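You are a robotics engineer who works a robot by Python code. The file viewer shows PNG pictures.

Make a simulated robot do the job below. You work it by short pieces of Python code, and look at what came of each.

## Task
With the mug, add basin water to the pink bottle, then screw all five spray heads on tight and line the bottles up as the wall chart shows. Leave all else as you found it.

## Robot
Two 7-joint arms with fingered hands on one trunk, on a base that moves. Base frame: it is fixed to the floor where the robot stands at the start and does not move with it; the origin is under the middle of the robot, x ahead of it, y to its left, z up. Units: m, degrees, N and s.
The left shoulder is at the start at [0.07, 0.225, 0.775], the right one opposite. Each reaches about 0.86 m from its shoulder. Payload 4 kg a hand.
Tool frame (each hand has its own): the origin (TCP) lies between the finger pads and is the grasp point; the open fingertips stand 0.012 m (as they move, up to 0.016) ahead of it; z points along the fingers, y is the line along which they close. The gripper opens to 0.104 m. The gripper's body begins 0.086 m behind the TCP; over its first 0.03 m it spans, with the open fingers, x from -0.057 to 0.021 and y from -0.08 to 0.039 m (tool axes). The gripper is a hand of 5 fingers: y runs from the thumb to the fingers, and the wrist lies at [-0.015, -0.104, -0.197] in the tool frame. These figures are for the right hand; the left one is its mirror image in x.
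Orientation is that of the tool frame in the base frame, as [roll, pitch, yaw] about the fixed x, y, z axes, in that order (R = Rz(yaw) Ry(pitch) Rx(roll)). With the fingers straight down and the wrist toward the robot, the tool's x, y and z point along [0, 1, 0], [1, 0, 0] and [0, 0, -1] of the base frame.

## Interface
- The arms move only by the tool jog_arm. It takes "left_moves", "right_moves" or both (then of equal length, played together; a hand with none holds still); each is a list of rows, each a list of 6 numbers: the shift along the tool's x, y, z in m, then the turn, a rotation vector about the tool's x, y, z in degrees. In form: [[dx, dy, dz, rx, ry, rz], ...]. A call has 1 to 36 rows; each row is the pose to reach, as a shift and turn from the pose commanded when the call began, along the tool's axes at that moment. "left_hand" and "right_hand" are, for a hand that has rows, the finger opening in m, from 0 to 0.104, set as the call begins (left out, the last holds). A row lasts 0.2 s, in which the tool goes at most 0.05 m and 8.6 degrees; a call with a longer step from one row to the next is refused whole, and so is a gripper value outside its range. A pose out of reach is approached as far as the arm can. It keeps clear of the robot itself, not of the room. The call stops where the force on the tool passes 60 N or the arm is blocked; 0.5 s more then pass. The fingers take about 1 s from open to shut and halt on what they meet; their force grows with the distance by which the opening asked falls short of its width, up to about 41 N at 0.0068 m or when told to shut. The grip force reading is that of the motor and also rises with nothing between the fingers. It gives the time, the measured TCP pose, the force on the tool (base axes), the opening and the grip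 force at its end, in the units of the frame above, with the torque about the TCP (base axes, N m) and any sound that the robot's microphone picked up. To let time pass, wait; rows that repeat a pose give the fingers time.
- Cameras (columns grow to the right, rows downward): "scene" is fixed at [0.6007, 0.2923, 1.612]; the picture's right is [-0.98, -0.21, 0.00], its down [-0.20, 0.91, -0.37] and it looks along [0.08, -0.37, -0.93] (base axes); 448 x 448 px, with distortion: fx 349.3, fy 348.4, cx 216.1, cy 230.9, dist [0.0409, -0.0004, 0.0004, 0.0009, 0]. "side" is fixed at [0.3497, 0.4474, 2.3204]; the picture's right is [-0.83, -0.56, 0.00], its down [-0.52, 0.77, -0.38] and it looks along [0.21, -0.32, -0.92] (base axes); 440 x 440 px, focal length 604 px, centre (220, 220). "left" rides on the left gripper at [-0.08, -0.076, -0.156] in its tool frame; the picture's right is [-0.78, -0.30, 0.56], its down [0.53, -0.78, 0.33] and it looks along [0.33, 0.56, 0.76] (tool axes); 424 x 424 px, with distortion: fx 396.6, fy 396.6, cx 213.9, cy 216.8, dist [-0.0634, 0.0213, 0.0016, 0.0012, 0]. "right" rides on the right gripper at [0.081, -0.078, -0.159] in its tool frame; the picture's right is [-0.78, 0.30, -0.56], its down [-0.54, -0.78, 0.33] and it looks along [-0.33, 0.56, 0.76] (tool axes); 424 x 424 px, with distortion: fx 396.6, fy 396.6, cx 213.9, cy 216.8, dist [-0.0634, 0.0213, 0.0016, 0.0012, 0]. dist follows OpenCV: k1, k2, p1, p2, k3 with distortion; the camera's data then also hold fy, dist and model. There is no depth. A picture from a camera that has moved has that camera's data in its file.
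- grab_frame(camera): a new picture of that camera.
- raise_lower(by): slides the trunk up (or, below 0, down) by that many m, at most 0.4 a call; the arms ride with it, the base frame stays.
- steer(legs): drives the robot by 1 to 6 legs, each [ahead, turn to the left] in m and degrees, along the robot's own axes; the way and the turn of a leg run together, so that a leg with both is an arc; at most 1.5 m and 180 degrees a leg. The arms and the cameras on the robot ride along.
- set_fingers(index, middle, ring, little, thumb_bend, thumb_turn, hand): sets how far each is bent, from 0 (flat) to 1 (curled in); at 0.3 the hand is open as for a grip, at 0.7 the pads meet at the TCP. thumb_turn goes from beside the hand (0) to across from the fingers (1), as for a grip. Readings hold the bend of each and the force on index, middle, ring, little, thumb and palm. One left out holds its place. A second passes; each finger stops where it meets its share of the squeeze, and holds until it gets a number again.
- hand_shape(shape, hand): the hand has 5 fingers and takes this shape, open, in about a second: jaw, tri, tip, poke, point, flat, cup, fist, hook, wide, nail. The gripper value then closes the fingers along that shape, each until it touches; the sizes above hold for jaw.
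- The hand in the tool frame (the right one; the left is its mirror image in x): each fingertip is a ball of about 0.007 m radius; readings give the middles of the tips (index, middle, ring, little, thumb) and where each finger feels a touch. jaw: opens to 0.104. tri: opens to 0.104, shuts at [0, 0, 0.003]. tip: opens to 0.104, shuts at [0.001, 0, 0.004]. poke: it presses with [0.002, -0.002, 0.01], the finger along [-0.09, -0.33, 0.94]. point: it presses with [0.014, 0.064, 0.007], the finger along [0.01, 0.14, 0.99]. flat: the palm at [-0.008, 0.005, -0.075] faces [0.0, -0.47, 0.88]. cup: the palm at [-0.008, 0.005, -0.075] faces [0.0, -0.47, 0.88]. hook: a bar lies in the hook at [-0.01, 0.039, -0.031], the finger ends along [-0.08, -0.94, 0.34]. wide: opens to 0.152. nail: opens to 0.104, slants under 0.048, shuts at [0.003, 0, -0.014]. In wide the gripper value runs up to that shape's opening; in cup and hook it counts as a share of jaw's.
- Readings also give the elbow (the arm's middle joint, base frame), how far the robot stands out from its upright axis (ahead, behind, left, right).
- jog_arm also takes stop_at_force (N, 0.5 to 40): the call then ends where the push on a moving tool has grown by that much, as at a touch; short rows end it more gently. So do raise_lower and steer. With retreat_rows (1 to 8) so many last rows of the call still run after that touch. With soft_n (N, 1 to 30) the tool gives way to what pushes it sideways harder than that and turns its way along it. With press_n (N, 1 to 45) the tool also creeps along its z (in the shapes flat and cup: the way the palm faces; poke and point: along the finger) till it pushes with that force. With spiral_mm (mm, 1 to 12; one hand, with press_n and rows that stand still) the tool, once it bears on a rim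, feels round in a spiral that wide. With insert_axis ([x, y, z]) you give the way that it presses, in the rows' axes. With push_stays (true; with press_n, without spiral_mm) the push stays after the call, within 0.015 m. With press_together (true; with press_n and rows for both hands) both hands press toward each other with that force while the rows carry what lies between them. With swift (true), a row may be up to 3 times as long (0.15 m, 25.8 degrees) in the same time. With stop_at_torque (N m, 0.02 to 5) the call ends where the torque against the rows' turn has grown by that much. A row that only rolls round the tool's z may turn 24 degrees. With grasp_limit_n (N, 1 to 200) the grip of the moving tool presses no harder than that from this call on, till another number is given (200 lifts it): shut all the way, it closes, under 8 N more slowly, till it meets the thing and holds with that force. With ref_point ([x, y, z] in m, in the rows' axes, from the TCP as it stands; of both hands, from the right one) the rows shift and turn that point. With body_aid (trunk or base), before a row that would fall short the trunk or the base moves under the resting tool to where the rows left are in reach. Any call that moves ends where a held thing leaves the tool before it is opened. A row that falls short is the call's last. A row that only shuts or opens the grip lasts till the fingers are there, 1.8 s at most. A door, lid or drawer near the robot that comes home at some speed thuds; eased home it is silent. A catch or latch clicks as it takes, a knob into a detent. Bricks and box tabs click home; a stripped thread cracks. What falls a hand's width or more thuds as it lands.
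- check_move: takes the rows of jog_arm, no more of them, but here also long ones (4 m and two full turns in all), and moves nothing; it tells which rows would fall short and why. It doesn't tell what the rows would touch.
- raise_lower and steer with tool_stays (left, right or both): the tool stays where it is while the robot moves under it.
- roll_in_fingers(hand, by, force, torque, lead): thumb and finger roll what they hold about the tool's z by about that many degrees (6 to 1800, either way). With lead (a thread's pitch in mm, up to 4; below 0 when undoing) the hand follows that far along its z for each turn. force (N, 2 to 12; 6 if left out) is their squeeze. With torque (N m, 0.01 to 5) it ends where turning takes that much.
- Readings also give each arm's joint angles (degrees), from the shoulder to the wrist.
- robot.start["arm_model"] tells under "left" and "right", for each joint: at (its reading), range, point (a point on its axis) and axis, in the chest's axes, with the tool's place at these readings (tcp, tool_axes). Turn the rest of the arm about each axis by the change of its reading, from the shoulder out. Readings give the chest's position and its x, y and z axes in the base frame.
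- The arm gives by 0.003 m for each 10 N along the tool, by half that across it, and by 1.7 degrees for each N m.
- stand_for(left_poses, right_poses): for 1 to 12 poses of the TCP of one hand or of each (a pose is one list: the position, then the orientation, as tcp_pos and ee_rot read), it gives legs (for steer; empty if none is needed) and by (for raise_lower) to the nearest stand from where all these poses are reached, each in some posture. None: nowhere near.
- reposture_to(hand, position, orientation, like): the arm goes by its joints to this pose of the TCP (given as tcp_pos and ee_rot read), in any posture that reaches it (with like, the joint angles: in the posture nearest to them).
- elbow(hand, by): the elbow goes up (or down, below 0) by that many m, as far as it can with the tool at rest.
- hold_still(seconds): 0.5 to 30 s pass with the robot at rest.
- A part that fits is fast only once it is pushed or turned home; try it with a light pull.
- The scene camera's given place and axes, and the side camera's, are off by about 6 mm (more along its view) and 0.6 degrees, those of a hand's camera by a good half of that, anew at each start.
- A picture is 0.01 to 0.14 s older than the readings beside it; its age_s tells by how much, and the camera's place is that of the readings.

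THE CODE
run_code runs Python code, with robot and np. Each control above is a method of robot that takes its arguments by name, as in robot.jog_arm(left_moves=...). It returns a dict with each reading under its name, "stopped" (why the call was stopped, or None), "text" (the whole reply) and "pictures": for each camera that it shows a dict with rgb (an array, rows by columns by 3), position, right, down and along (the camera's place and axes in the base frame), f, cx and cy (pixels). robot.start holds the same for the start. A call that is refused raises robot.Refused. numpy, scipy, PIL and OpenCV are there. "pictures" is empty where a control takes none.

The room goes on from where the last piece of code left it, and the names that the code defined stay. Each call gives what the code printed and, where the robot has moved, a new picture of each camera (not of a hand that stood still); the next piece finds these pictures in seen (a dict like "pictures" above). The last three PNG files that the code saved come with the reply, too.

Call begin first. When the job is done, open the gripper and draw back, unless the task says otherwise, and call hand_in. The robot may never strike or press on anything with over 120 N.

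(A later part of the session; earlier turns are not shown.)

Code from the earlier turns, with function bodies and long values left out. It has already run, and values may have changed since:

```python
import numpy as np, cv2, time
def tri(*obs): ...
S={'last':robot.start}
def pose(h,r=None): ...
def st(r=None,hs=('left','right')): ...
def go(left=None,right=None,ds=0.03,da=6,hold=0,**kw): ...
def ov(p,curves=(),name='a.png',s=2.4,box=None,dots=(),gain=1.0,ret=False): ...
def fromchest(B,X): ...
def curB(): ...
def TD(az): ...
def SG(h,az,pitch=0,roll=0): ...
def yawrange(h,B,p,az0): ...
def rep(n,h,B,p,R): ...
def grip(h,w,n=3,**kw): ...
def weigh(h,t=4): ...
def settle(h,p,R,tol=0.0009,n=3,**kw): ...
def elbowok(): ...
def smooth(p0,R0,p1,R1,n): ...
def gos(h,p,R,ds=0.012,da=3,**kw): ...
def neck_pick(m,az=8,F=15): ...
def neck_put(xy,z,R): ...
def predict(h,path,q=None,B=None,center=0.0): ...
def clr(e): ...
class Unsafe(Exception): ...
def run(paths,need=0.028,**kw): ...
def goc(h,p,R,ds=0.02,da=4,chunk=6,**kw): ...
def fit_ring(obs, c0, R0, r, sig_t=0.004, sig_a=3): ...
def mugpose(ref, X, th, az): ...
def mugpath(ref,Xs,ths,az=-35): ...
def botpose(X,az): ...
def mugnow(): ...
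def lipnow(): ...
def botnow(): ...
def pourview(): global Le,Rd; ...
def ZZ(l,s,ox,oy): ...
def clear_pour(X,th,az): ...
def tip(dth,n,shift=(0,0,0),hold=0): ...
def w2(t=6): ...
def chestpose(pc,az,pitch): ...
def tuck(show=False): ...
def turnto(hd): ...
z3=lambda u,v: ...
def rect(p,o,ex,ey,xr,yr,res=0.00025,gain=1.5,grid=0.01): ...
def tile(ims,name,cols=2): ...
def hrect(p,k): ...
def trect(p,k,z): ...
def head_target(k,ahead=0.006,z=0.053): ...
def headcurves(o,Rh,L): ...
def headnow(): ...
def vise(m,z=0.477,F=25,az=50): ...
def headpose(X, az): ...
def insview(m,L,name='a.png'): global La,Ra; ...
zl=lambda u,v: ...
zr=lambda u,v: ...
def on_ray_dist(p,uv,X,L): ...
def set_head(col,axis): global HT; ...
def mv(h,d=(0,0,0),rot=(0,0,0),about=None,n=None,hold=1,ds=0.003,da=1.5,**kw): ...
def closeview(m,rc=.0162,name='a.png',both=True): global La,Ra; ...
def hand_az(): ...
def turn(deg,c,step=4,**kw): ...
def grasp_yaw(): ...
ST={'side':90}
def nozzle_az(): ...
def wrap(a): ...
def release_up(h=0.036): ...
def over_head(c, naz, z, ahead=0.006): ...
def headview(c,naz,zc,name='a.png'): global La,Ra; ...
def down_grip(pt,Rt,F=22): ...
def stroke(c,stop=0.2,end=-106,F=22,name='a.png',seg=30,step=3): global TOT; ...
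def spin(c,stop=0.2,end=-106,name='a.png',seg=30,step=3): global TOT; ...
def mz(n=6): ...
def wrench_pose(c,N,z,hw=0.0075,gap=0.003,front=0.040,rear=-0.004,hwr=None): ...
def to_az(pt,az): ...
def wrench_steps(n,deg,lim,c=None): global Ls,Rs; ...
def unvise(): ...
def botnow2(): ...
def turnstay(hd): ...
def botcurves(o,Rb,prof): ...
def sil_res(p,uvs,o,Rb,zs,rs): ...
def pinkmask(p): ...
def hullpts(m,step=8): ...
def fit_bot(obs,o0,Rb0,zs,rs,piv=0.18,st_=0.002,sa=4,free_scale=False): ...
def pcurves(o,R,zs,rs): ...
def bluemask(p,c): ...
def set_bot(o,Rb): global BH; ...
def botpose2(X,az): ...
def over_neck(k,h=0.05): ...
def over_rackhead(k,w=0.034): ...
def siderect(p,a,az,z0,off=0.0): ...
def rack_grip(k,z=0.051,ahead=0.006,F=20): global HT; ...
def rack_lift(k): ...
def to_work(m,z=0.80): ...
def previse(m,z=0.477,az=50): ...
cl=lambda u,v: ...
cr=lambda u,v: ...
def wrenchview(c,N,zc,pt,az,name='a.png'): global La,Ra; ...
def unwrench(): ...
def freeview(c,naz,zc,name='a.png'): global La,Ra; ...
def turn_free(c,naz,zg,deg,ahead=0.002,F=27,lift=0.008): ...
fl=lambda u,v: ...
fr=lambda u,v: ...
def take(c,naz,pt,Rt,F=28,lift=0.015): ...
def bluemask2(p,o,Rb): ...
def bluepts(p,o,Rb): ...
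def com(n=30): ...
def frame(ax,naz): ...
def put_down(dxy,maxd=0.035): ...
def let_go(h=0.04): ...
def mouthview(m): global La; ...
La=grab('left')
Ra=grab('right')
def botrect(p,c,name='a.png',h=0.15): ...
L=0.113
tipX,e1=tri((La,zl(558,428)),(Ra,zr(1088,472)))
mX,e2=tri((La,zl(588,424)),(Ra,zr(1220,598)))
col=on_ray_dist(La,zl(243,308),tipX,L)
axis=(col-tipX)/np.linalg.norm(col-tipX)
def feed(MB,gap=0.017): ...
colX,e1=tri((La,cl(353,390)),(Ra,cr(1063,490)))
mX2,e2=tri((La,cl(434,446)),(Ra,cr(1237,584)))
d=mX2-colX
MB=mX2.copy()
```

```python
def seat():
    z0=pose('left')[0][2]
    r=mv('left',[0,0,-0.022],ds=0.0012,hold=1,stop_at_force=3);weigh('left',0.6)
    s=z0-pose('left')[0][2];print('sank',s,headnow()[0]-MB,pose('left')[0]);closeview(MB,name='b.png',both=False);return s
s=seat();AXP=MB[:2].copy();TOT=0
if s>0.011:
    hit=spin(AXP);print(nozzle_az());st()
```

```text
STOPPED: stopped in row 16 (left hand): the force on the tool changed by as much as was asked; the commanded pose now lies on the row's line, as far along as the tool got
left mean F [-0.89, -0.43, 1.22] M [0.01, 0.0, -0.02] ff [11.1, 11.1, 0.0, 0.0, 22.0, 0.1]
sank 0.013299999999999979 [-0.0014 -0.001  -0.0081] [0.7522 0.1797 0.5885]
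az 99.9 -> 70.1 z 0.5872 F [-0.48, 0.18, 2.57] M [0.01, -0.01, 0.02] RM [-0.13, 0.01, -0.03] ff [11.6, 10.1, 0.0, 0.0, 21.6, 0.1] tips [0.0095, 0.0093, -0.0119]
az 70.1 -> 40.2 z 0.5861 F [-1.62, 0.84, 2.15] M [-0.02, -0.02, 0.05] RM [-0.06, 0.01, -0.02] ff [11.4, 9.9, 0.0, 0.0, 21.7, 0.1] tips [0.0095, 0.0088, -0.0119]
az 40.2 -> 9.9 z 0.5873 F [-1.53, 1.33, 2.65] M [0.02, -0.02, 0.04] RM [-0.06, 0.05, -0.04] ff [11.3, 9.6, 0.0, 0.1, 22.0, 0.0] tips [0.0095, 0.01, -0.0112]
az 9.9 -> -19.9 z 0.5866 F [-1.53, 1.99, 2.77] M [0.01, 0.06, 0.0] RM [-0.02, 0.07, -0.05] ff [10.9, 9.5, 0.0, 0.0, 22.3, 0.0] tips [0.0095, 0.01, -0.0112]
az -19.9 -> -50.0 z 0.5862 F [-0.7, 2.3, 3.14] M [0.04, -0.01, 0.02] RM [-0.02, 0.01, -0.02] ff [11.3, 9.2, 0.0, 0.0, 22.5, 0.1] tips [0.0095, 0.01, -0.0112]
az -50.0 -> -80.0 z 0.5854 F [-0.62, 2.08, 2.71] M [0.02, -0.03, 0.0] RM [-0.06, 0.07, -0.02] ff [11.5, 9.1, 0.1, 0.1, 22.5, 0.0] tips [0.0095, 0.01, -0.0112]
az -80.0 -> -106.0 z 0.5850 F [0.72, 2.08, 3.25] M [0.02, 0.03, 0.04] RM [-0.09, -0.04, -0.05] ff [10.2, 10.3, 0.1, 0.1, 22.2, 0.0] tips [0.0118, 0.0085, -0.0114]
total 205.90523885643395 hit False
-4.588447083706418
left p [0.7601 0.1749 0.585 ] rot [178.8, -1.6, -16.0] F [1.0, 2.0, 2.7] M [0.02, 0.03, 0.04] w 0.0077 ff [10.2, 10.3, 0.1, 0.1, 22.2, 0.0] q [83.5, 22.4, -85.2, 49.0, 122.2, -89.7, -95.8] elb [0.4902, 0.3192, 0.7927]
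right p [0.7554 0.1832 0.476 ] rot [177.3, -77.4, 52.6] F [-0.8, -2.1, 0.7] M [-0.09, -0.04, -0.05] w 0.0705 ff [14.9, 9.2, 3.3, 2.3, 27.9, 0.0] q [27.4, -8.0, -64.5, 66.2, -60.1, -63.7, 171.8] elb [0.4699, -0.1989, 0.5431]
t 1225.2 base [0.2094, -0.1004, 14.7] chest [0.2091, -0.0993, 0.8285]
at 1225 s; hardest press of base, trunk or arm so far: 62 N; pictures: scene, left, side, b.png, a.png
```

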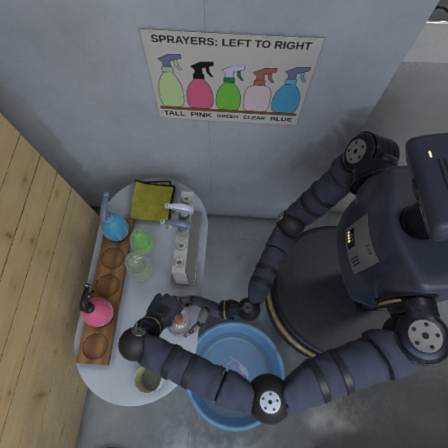

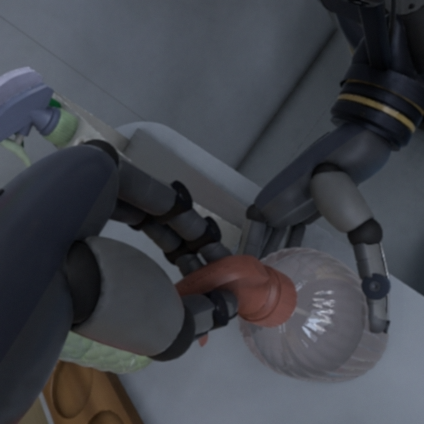

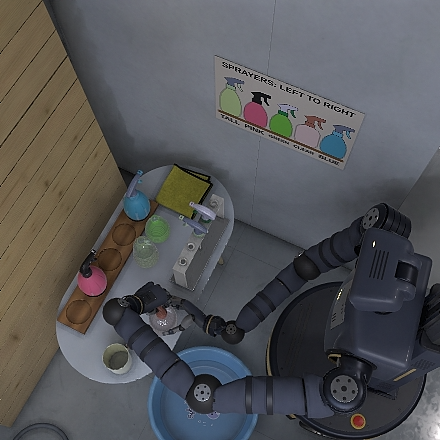

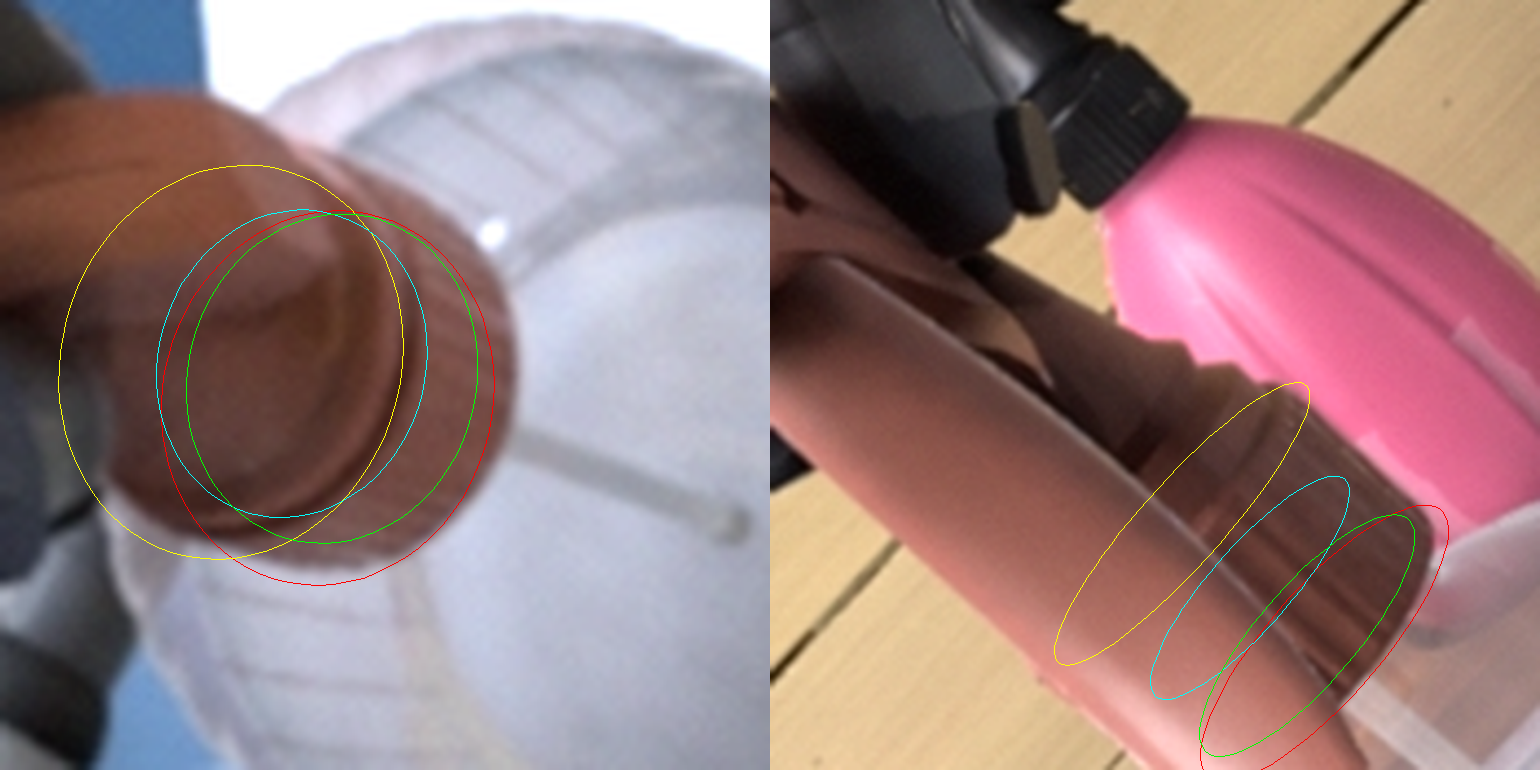

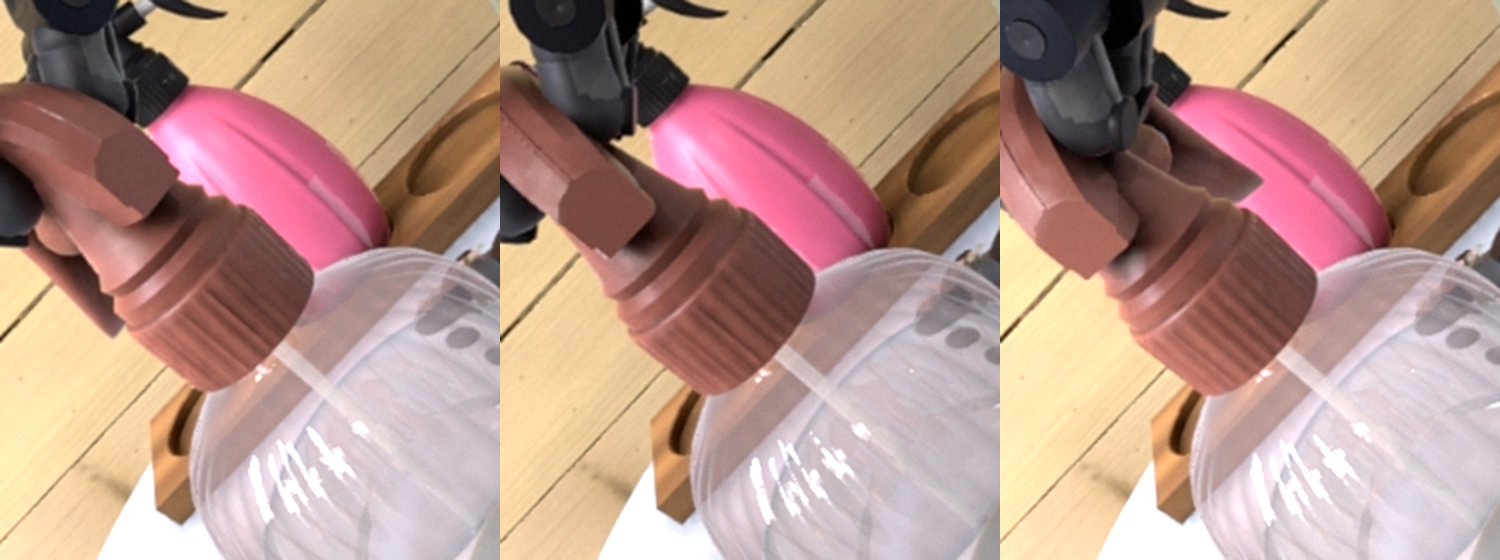

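```python
def grasp_yaw():
    t=np.array(S['last']['left_fingertips']);return 0.35*np.degrees(np.arctan2(t[1,1]-t[0,1],t[1,0]-t[0,0]))
AXP=AXP+[-0.0005,0.0005]
hit=stroke(AXP);print(nozzle_az());st()
```

```text
left w 0.0354 f 0.1 [0.0, 0.0, 0.0, 0.1, 0.0, 0.0] F [-0.1, 0.2, 0.1] M [0.01, -0.02, -0.02] tips [[-0.0084, 0.0249, 0.0039], [0.0081, 0.025, 0.0043], [0.0249, -0.006, -0.0547], [0.0352, -0.0083, -0.0626], [0.0004, -0.0258, 0.0036]]
settled left [-0.0022 -0.      0.0004] [0.1 0.1 0.2]
left w 0.0047 f 22.1 [10.8, 11.7, 0.1, 0.0, 21.6, 0.0] F [-0.1, 0.2, -0.3] M [0.09, 0.02, 0.0] tips [[-0.0084, 0.0085, 0.004], [0.0064, 0.0104, 0.0042], [0.0241, -0.0077, -0.0623], [0.0359, -0.0073, -0.0677], [0.0003, -0.0132, 0.0027]]
az 77.9 -> 47.9 z 0.5838 F [1.27, 0.91, 2.43] M [0.07, -0.06, 0.05] RM [-0.12, -0.06, 0.01] ff [10.9, 13.3, 0.0, 0.0, 22.3, 0.0] tips [0.0085, 0.0104, -0.0132]
az 47.9 -> 17.7 z 0.5834 F [1.81, 0.48, 2.71] M [0.04, -0.06, 0.02] RM [-0.17, -0.04, 0.0] ff [11.0, 13.3, 0.0, 0.0, 22.3, 0.0] tips [0.0085, 0.0104, -0.0132]
az 17.7 -> -12.1 z 0.5825 F [1.89, -1.11, 3.09] M [-0.02, -0.07, 0.03] RM [-0.25, -0.12, -0.05] ff [12.3, 11.7, 0.0, 0.1, 21.9, 0.1] tips [0.0085, 0.0098, -0.0132]
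az -12.1 -> -42.3 z 0.5825 F [1.62, -0.75, 3.13] M [-0.01, -0.07, 0.0] RM [-0.15, -0.05, -0.07] ff [10.8, 11.8, 0.0, 0.0, 21.3, 0.0] tips [0.0086, 0.0102, -0.0132]
az -42.3 -> -72.4 z 0.5823 F [0.11, -0.55, 3.31] M [0.0, -0.04, -0.03] RM [-0.17, -0.03, -0.01] ff [9.8, 11.9, 0.0, 0.1, 20.6, 0.1] tips [0.0069, 0.0106, -0.0136]
az -72.4 -> -102.3 z 0.5819 F [-0.49, -2.41, 3.09] M [-0.01, -0.01, 0.01] RM [-0.15, -0.06, -0.05] ff [18.9, 12.2, 0.0, 0.0, 22.7, 0.0] tips [0.0092, 0.0081, -0.0132]
az -102.3 -> -106.0 z 0.5821 F [-0.54, -0.2, 2.75] M [-0.02, -0.01, 0.01] RM [-0.17, -0.08, -0.04] ff [7.7, 13.8, 0.0, 0.0, 20.2, 0.0] tips [0.0054, 0.0117, -0.0138]
total 389.79790824286033 hit False
-203.77982766645067
left p [0.7473 0.1804 0.5821] rot [179.3, 0.6, -16.0] F [0.3, -0.5, 2.8] M [-0.02, -0.01, 0.01] w 0.0045 ff [7.7, 13.8, 0.0, 0.0, 20.2, 0.0] q [82.3, 23.7, -83.4, 51.2, 119.9, -91.5, -93.6] elb [0.4869, 0.3267, 0.787]
right p [0.7572 0.1824 0.4764] rot [177.4, -77.5, 52.4] F [0.0, -0.7, -0.9] M [-0.17, -0.08, -0.04] w 0.0702 ff [15.9, 8.8, 3.4, 1.9, 28.4, 0.1] q [27.5, -8.0, -64.6, 66.0, -60.0, -63.6, 171.8] elb [0.4667, -0.1946, 0.5434]
t 1258.3 base [0.2094, -0.1004, 14.7] chest [0.2092, -0.0992, 0.8282]
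at 1258 s; hardest press of base, trunk or arm so far: 62 N; pictures: scene, left, side, a.png
```

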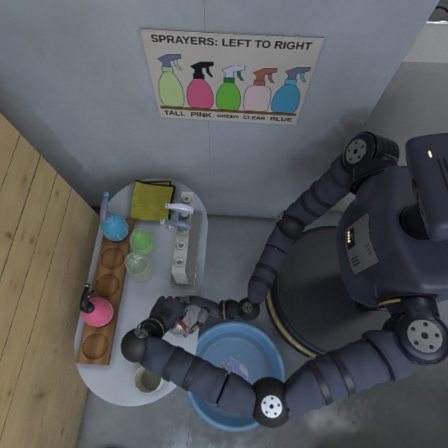

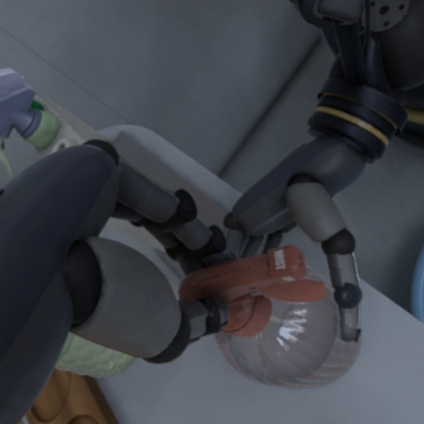

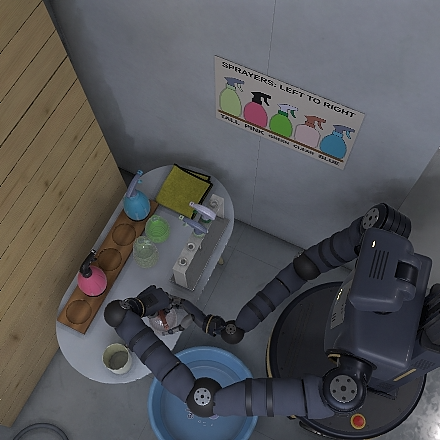

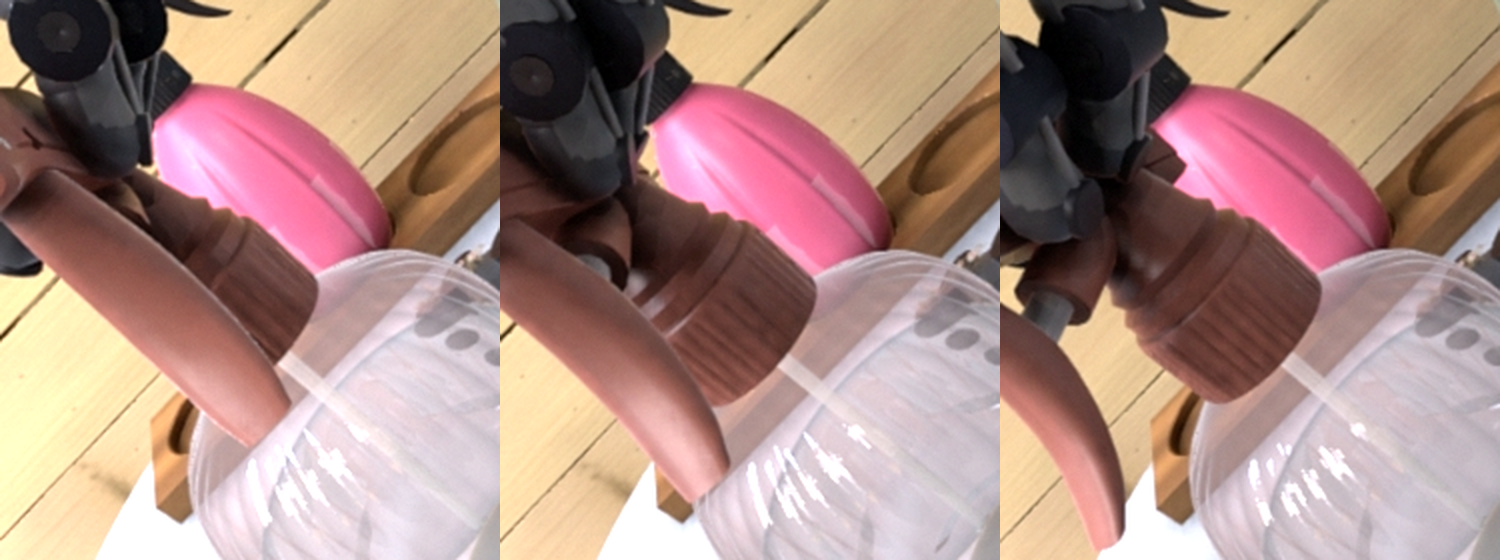

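```python
ZC=0.5885-0.0556-0.0042
p0=release_up()
pt,Rt=over_head(AXP,148,ZC+0.0555+0.036,ahead=0.007);print(ST,hand_az());headview(AXP,148,ZC)
```

```text
left w 0.0366 f 0.0 [0.0, 0.1, 0.0, 0.1, 0.0, 0.0] F [-0.7, -0.5, -0.2] M [0.02, -0.01, -0.02] tips [[-0.0092, 0.0244, 0.0043], [0.0083, 0.0259, 0.0037], [0.0251, -0.0072, -0.0567], [0.0358, -0.0077, -0.0617], [0.001, -0.0264, 0.0026]]
settled left [ 0.0003 -0.0001  0.0014] [ 0.3  0.3 -0.3]
{'side': 90} 57.699301873261355
at 1270 s; hardest press of base, trunk or arm so far: 62 N; pictures: scene, left, side, a.png
```

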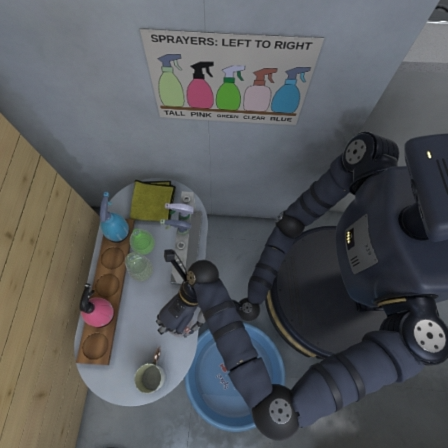

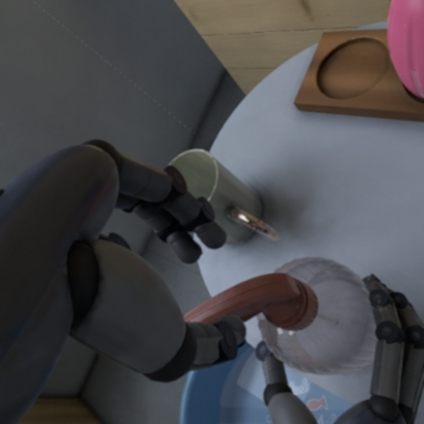

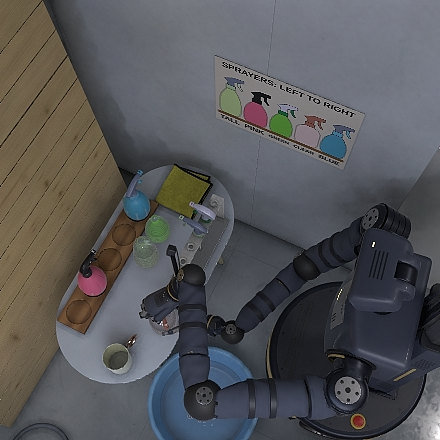

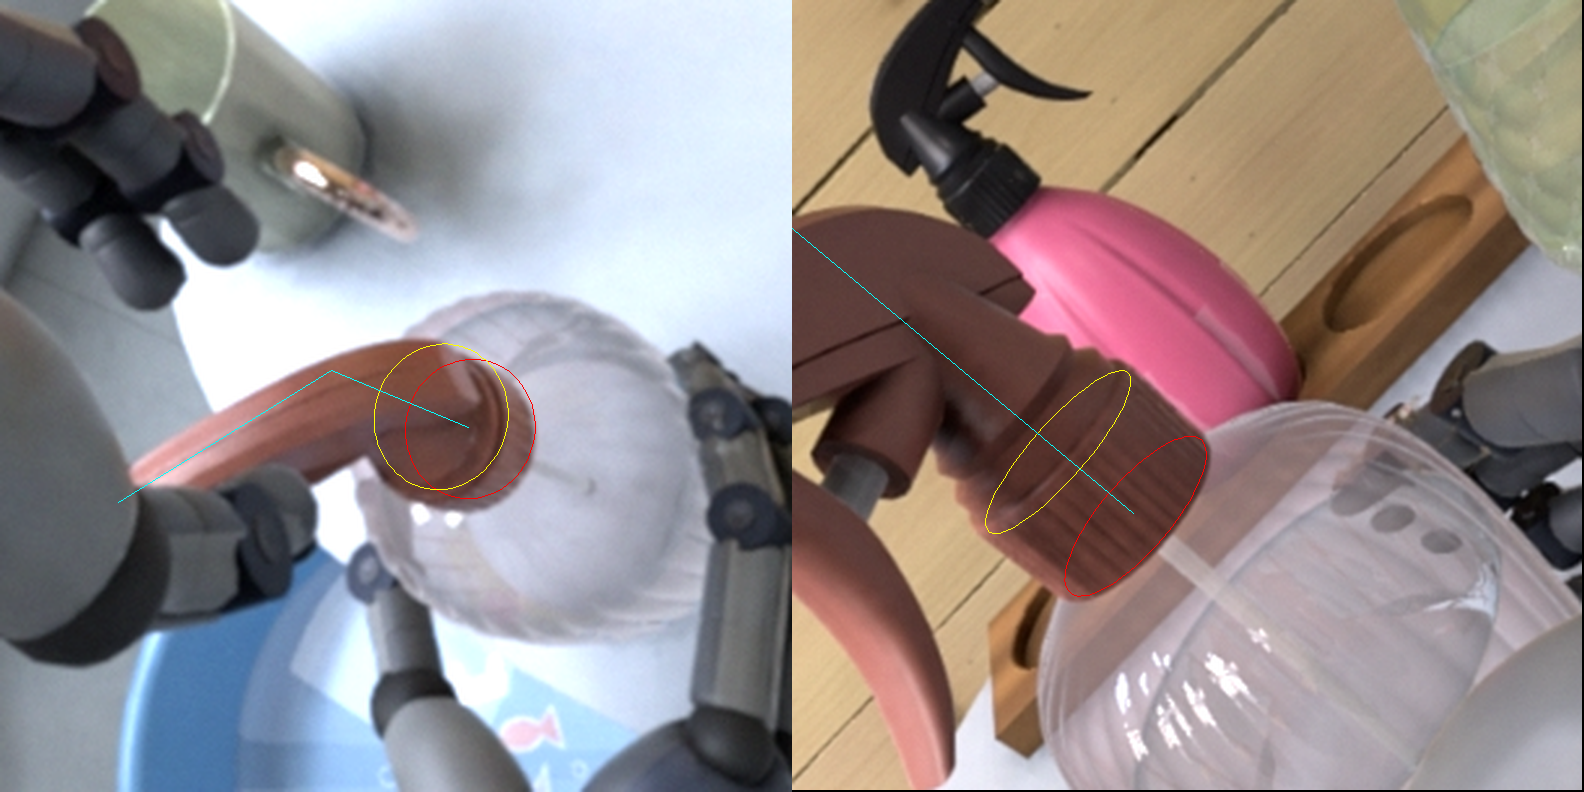

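```python
TOT=406;AXP=AXP+[-0.001,0]
grip('right',0.0,n=3,grasp_limit_n=40)
down_grip(pt+[-0.001,0,0],Rt,F=28)
hit=spin(AXP,seg=10,step=2.5);print(nozzle_az());st()
```

```text
right w 0.0649 f 40.0 [26.8, 14.0, 5.9, 2.9, 46.8, 0.0] F [0.9, -1.1, 1.1] M [-0.2, -0.11, 0.0] tips [[0.0057, 0.0462, 0.004], [-0.0111, 0.0474, 0.0047], [-0.0277, 0.0451, 0.0], [-0.043, 0.0413, -0.0128], [0.0037, -0.0438, 0.0032]]
left w 0.0051 f 27.5 [18.6, 11.2, 0.1, 0.0, 26.9, 0.0] F [0.6, 0.3, 0.8] M [-0.01, -0.06, 0.02] tips [[-0.0116, 0.0067, 0.0041], [0.0122, 0.0086, 0.0033], [0.0241, -0.0066, -0.0625], [0.0363, -0.0068, -0.0689], [-0.0005, -0.0138, 0.0034]]
az 58.1 -> 48.2 z 0.5842 F [0.65, 1.86, 3.02] M [0.01, -0.05, 0.02] RM [0.05, 0.11, -0.08] ff [17.4, 11.3, 0.0, 0.0, 26.2, 0.0] tips [0.0075, 0.0081, -0.0138]
az 48.2 -> 38.3 z 0.5839 F [1.52, 0.77, 3.06] M [0.03, -0.05, 0.1] RM [-0.12, 0.02, -0.1] ff [17.5, 11.1, 0.0, 0.0, 25.9, 0.0] tips [0.0074, 0.0081, -0.0138]
az 38.3 -> 28.3 z 0.5848 F [0.31, 1.53, 3.06] M [0.0, -0.04, 0.16] RM [-0.1, 0.0, -0.11] ff [18.6, 11.8, 0.0, 0.0, 27.3, 0.0] tips [0.0083, 0.0072, -0.0141]
az 28.3 -> 18.4 z 0.5848 F [0.91, 0.55, 2.73] M [-0.04, -0.1, 0.17] RM [-0.14, 0.07, -0.16] ff [23.7, 8.5, 0.0, 0.0, 29.1, 0.1] tips [0.01, 0.0058, -0.0133]
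up): [-0.323, 0.617]
robot x, y, heading: [0.2094, -0.1004, 14.7]
stands out: [0.648, 0.27, 0.483, 0.308]
chest position: [0.2081, -0.0994, 0.8296]
chest axes: [[0.9664, 0.2572, 0.0004], [-0.2572, 0.9664, -0.0001], [-0.0004, 0.0, 1.0]]
hardest press of base, trunk or arm so far: 62 N
stops so far: 2
total 445.70209434618994 hit True
112.65283337457643
left p [0.7531 0.1851 0.5848] rot [-179.9, 0.8, 108.4] F [0.5, 0.3, 3.6] M [-0.04, -0.1, 0.17] w 0.0052 ff [23.7, 8.5, 0.0, 0.0, 29.1, 0.1] q [90.6, 38.1, -99.1, 101.9, 52.6, -69.1, 77.0] elb [0.4312, 0.3875, 0.8277]
right p [0.7568 0.1829 0.4767] rot [178.1, -77.4, 51.4] F [-1.0, 0.0, 2.1] M [-0.14, 0.07, -0.16] w 0.0643 ff [26.3, 13.7, 6.0, 3.9, 48.7, 0.0] q [27.4, -8.3, -64.5, 65.9, -60.0, -63.9, 171.8] elb [0.4698, -0.1967, 0.5427]
t 1281.5 base [0.2094, -0.1004, 14.7] chest [0.2081, -0.0994, 0.8296]
at 1282 s; hardest press of base, trunk or arm so far: 62 N; pictures: scene, right, left, side, a.png
```

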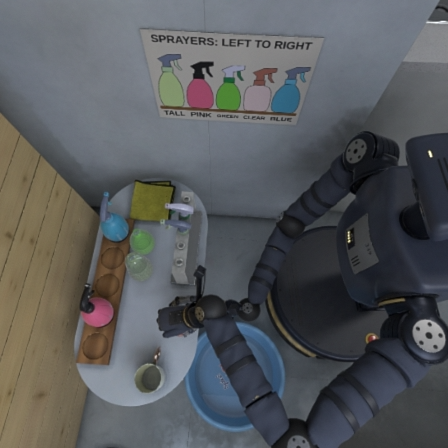

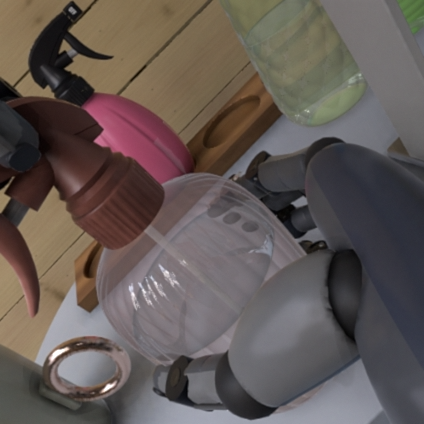

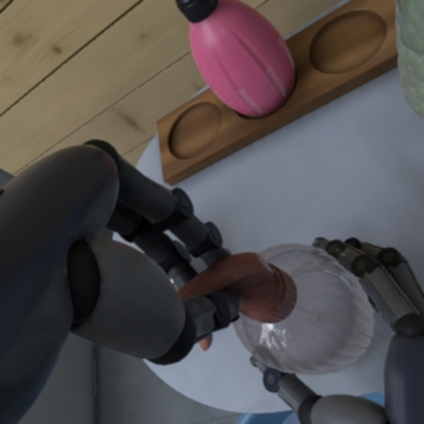

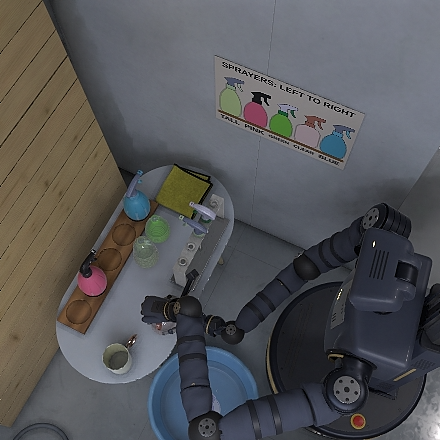

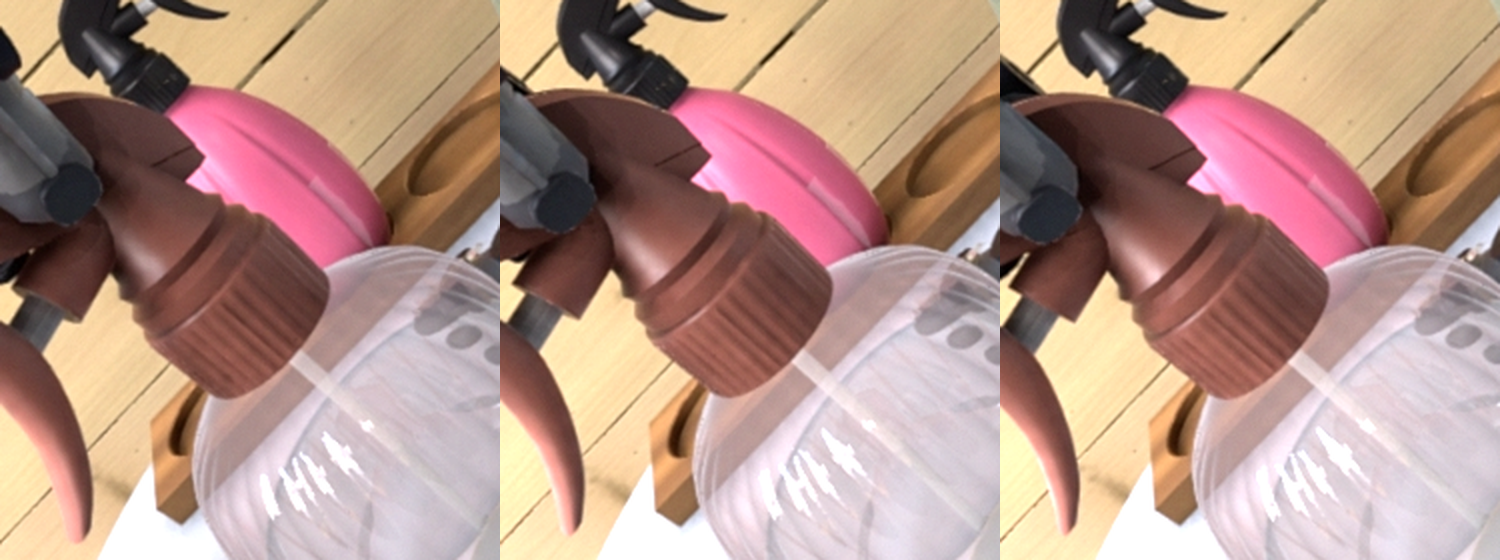

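```python
N=125
release_up(0.036)
pt,az,w=wrench_pose(AXP,N,ZC+0.054);print(pt,az,w)
grip('left',w,n=3,grasp_limit_n=200)
to_az(pt+[0,0,0.036],az)
wrenchview(AXP,N,ZC,pt,az);st(hs=['left'])
```

```text
left w 0.0356 f 0.1 [0.0, 0.0, 0.0, 0.1, 0.1, 0.0] F [-0.3, 0.0, 0.9] M [0.03, 0.01, 0.02] tips [[-0.0084, 0.0259, 0.0045], [0.0088, 0.0249, 0.004], [0.0253, -0.0072, -0.0561], [0.0368, -0.0077, -0.0615], [0.0005, -0.0269, 0.0029]]
[0.7454 0.1995 0.5827] -7.287952330240216 0.04149774770204643
left w 0.0404 f 0.0 [0.1, 0.1, 0.0, 0.0, 0.1, 0.0] F [0.8, 0.8, 0.5] M [0.01, -0.02, -0.01] tips [[-0.0085, 0.0287, 0.0039], [0.0086, 0.0272, 0.0046], [0.0253, -0.0072, -0.0561], [0.0368, -0.0077, -0.0615], [0.0008, -0.028, 0.0027]]
settled left [-0.0003  0.0009  0.0007] [-0.1  0.5  0.3]
left p [0.7451 0.2004 0.6194] rot [-179.5, 0.2, 83.0] F [-0.2, -0.5, 0.1] M [0.0, 0.02, 0.02] w 0.0404 ff [0.0, 0.0, 0.0, 0.0, 0.1, 0.0] q [94.1, 45.7, -97.6, 101.5, 68.5, -55.4, 41.9] elb [0.3969, 0.413, 0.8445]
t 1289.2 base [0.2094, -0.1004, 14.7] chest [0.2084, -0.0994, 0.8297]
at 1289 s; hardest press of base, trunk or arm so far: 62 N; pictures: scene, left, side, a.png
```

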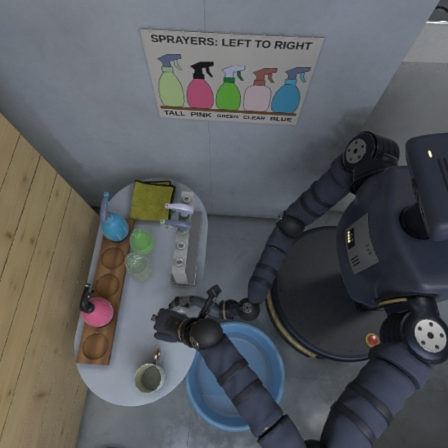

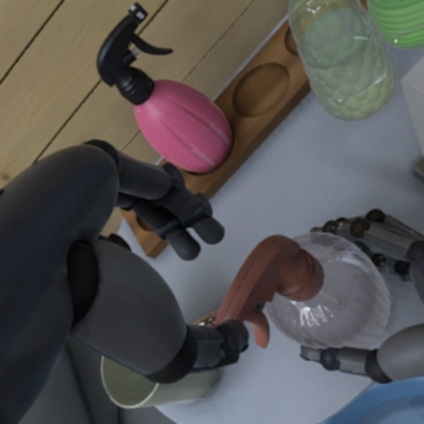

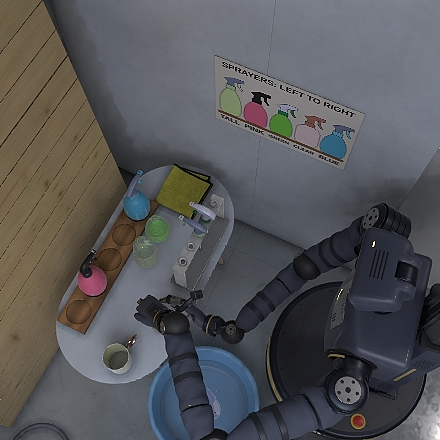

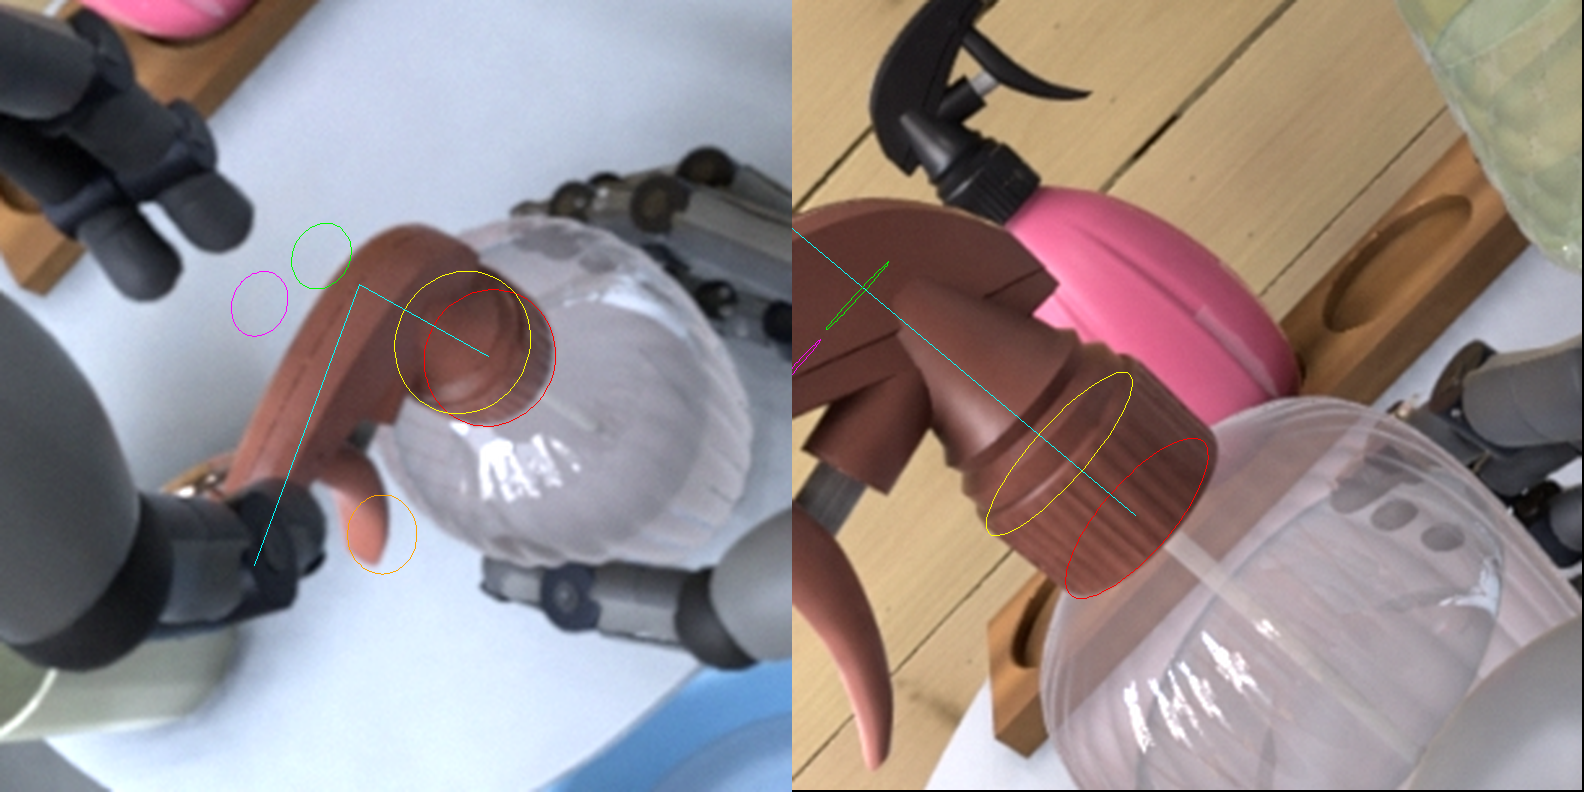

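```python
N=120.5;AXP=AXP+[0.001,0]
pt,az,w=wrench_pose(AXP,N,ZC+0.0545);to_az(pt+[0,0,0.036],az)
r=mv('left',[0,0,-0.036],ds=0.004,stop_at_force=2.5);st(hs=['left'])
Rs=[];Ls=[]
if not r['stopped']:
    o=wrench_steps(8,3,0.10)
    o=wrench_steps(7,4,0.45,AXP)
tile([ov(p,gain=1.6,s=1.6,box=(0,60,280,340),ret=True) for p in Rs[-6:]],'a.png',3)
```

```text
settled left [-0.     -0.0007  0.0001] [-0.  -0.1  0.1]
left p [0.7471 0.2    0.5824] rot [-180.0, 0.0, 78.3] F [-0.2, -0.3, 0.3] M [-0.03, -0.04, -0.02] w 0.0404 ff [0.0, 0.0, 0.0, 0.1, 0.0, 0.1] q [89.7, 45.7, -98.0, 99.6, 67.0, -50.2, 36.7] elb [0.3995, 0.4137, 0.8226]
t 1292.6 base [0.2094, -0.1004, 14.7] chest [0.2083, -0.0993, 0.8297]
az -14.7 Mz [-0.04  0.  ] F [-0.15  0.06 -0.18] ff [0.0, 0.0, 0.1] []
az -17.7 Mz [0.01 0.01] F [0.23 0.29 0.59] ff [0.0, 0.1, 0.0] []
az -20.6 Mz [-0.   -0.03] F [0.11 0.05 0.08] ff [0.0, 0.0, 0.0] []
az -23.8 Mz [ 0.   -0.03] F [ 0.02 -0.15 -0.3 ] ff [0.0, 0.0, 0.0] []
az -26.7 Mz [ 0.07 -0.06] F [ 0.49 -0.36 -0.13] ff [1.4, 0.1, 0.9] []
az -29.5 Mz [ 0.16 -0.15] F [ 0.53 -0.58 -0.87] ff [3.2, 0.0, 2.8] []
az -33.4 Mz [ 0.23 -0.19] F [ 1.62 -0.78 -1.03] ff [4.6, 0.0, 3.8] []
az -37.5 Mz [ 0.25 -0.22] F [ 0.56 -0.41 -0.16] ff [5.1, 0.1, 4.7] []
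az -41.2 Mz [ 0.31 -0.26] F [ 1.19 -0.15 -0.24] ff [5.7, 0.0, 5.0] []
az -45.1 Mz [ 0.33 -0.32] F [-0.03 -0.28 -0.89] ff [5.9, 0.1, 5.7] []
az -49.2 Mz [ 0.36 -0.35] F [ 0.29 -0.18 -0.99] ff [6.6, 0.0, 6.3] []
STOPPED: stopped in row 6 (left hand): the torque grew by the amount asked; the commanded pose is now the measured one
az -51.6 Mz [ 0.58 -0.54] F [ 0.37 -1.41 -0.52] ff [9.9, 0.0, 9.7] []
at 1322 s; hardest press of base, trunk or arm so far: 62 N; pictures: scene, left, side, a.png
```

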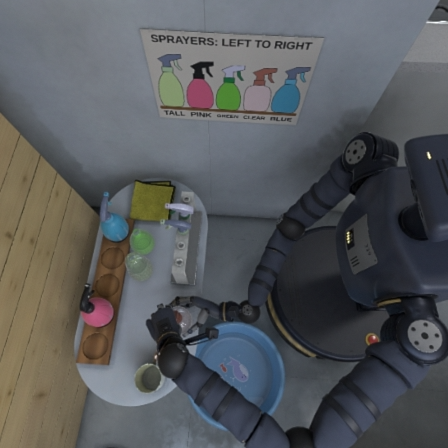

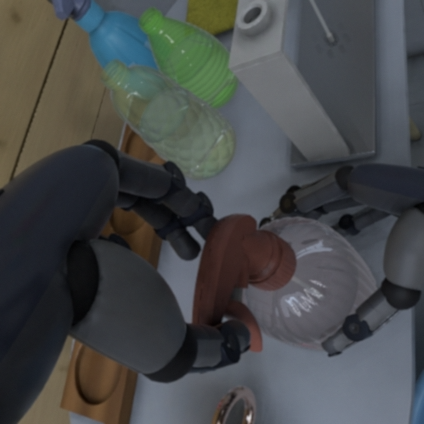

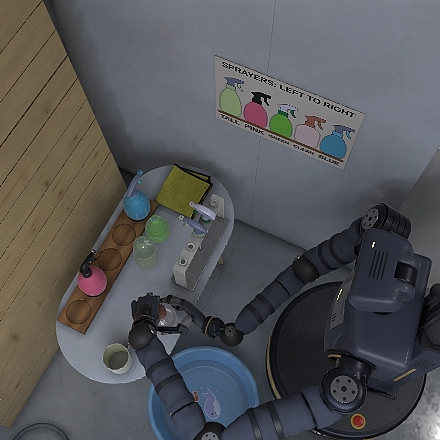

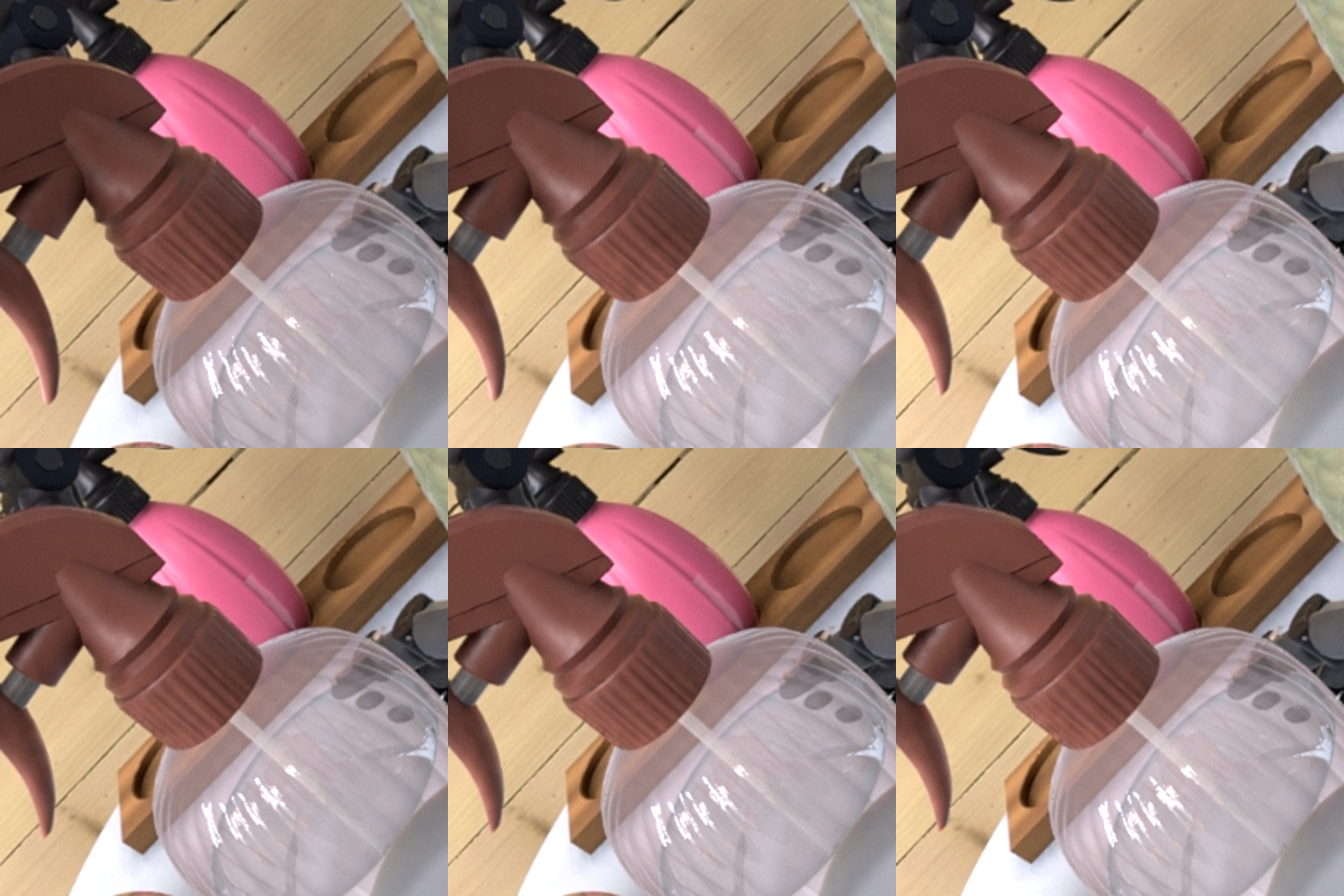

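```python
unwrench();unvise();tuck()
grip('left',0.036)
pt,Rt=over_head(AXP,98,ZC+0.054+0.036,ahead=0.006);print(ST,hand_az());freeview(AXP,98,ZC)
```

```text
-39.700698142688566 [0.1, 0.0, 0.1, 0.0, 0.0, 0.1]
left p [0.7544 0.2012 0.6207] rot [179.6, -0.1, 50.3] F [0.7, 0.1, -0.6] M [-0.03, 0.02, 0.02] w 0.039 ff [0.0, 0.0, 0.0, 0.1, 0.1, 0.0] q [89.9, 44.8, -91.2, 88.5, 98.3, -52.1, -14.0] elb [0.4028, 0.4119, 0.822]
t 1326.6 base [0.2094, -0.1004, 14.7] chest [0.2078, -0.0994, 0.8257]
right w 0.1014 f 0.1 [0.0, 0.1, 0.1, 0.0, 0.1, 0.0] F [-0.4, 0.8, -0.8] M [0.02, 0.01, 0.02] tips [[0.007, 0.0585, 0.0017], [-0.011, 0.0591, 0.004], [-0.0271, 0.06, 0.0], [-0.0425, 0.0573, -0.0195], [0.0003, -0.0598, 0.0004]]
right p [0.636  0.0747 0.53  ] rot [-178.2, -78.0, 56.0] F [0.1, 0.9, -0.2] M [-0.02, 0.03, 0.03] w 0.1014 ff [0.1, 0.0, 0.1, 0.0, 0.0, 0.0] q [7.5, 12.5, -64.4, 111.8, -60.3, -65.9, 153.4] elb [0.3957, -0.3385, 0.5026]
t 1334.8 base [0.2094, -0.1004, 14.7] chest [0.208, -0.0994, 0.8262]
right p [0.581  0.0713 0.5289] rot [175.1, -78.5, 75.7] F [-0.1, 0.4, 0.0] M [0.0, -0.01, -0.02] w 0.1014 ff [0.0, 0.0, 0.0, 0.0, 0.1, 0.0] q [-22.9, 0.1, -39.6, 119.0, -55.6, -25.1, 122.9] elb [0.2216, -0.3162, 0.5179]
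t 1336.5 base [0.2094, -0.1004, 14.7] chest [0.2079, -0.0994, 0.8257]
left w 0.0353 f 0.1 [0.0, 0.1, 0.0, 0.0, 0.0, 0.0] F [-0.5, 0.2, 0.6] M [-0.05, -0.02, 0.0] tips [[-0.009, 0.0247, 0.0039], [0.0092, 0.0254, 0.0039], [0.0253, -0.0072, -0.0561], [0.0368, -0.0077, -0.0615], [0.0004, -0.0264, 0.0026]]
settled left [ 0.0004 -0.0003 -0.0006] [ 0.1 -0.3  0.3]
{'side': 90} 8.299476396705284
at 1340 s; hardest press of base, trunk or arm so far: 62 N; pictures: scene, right, left, side, a.png
```

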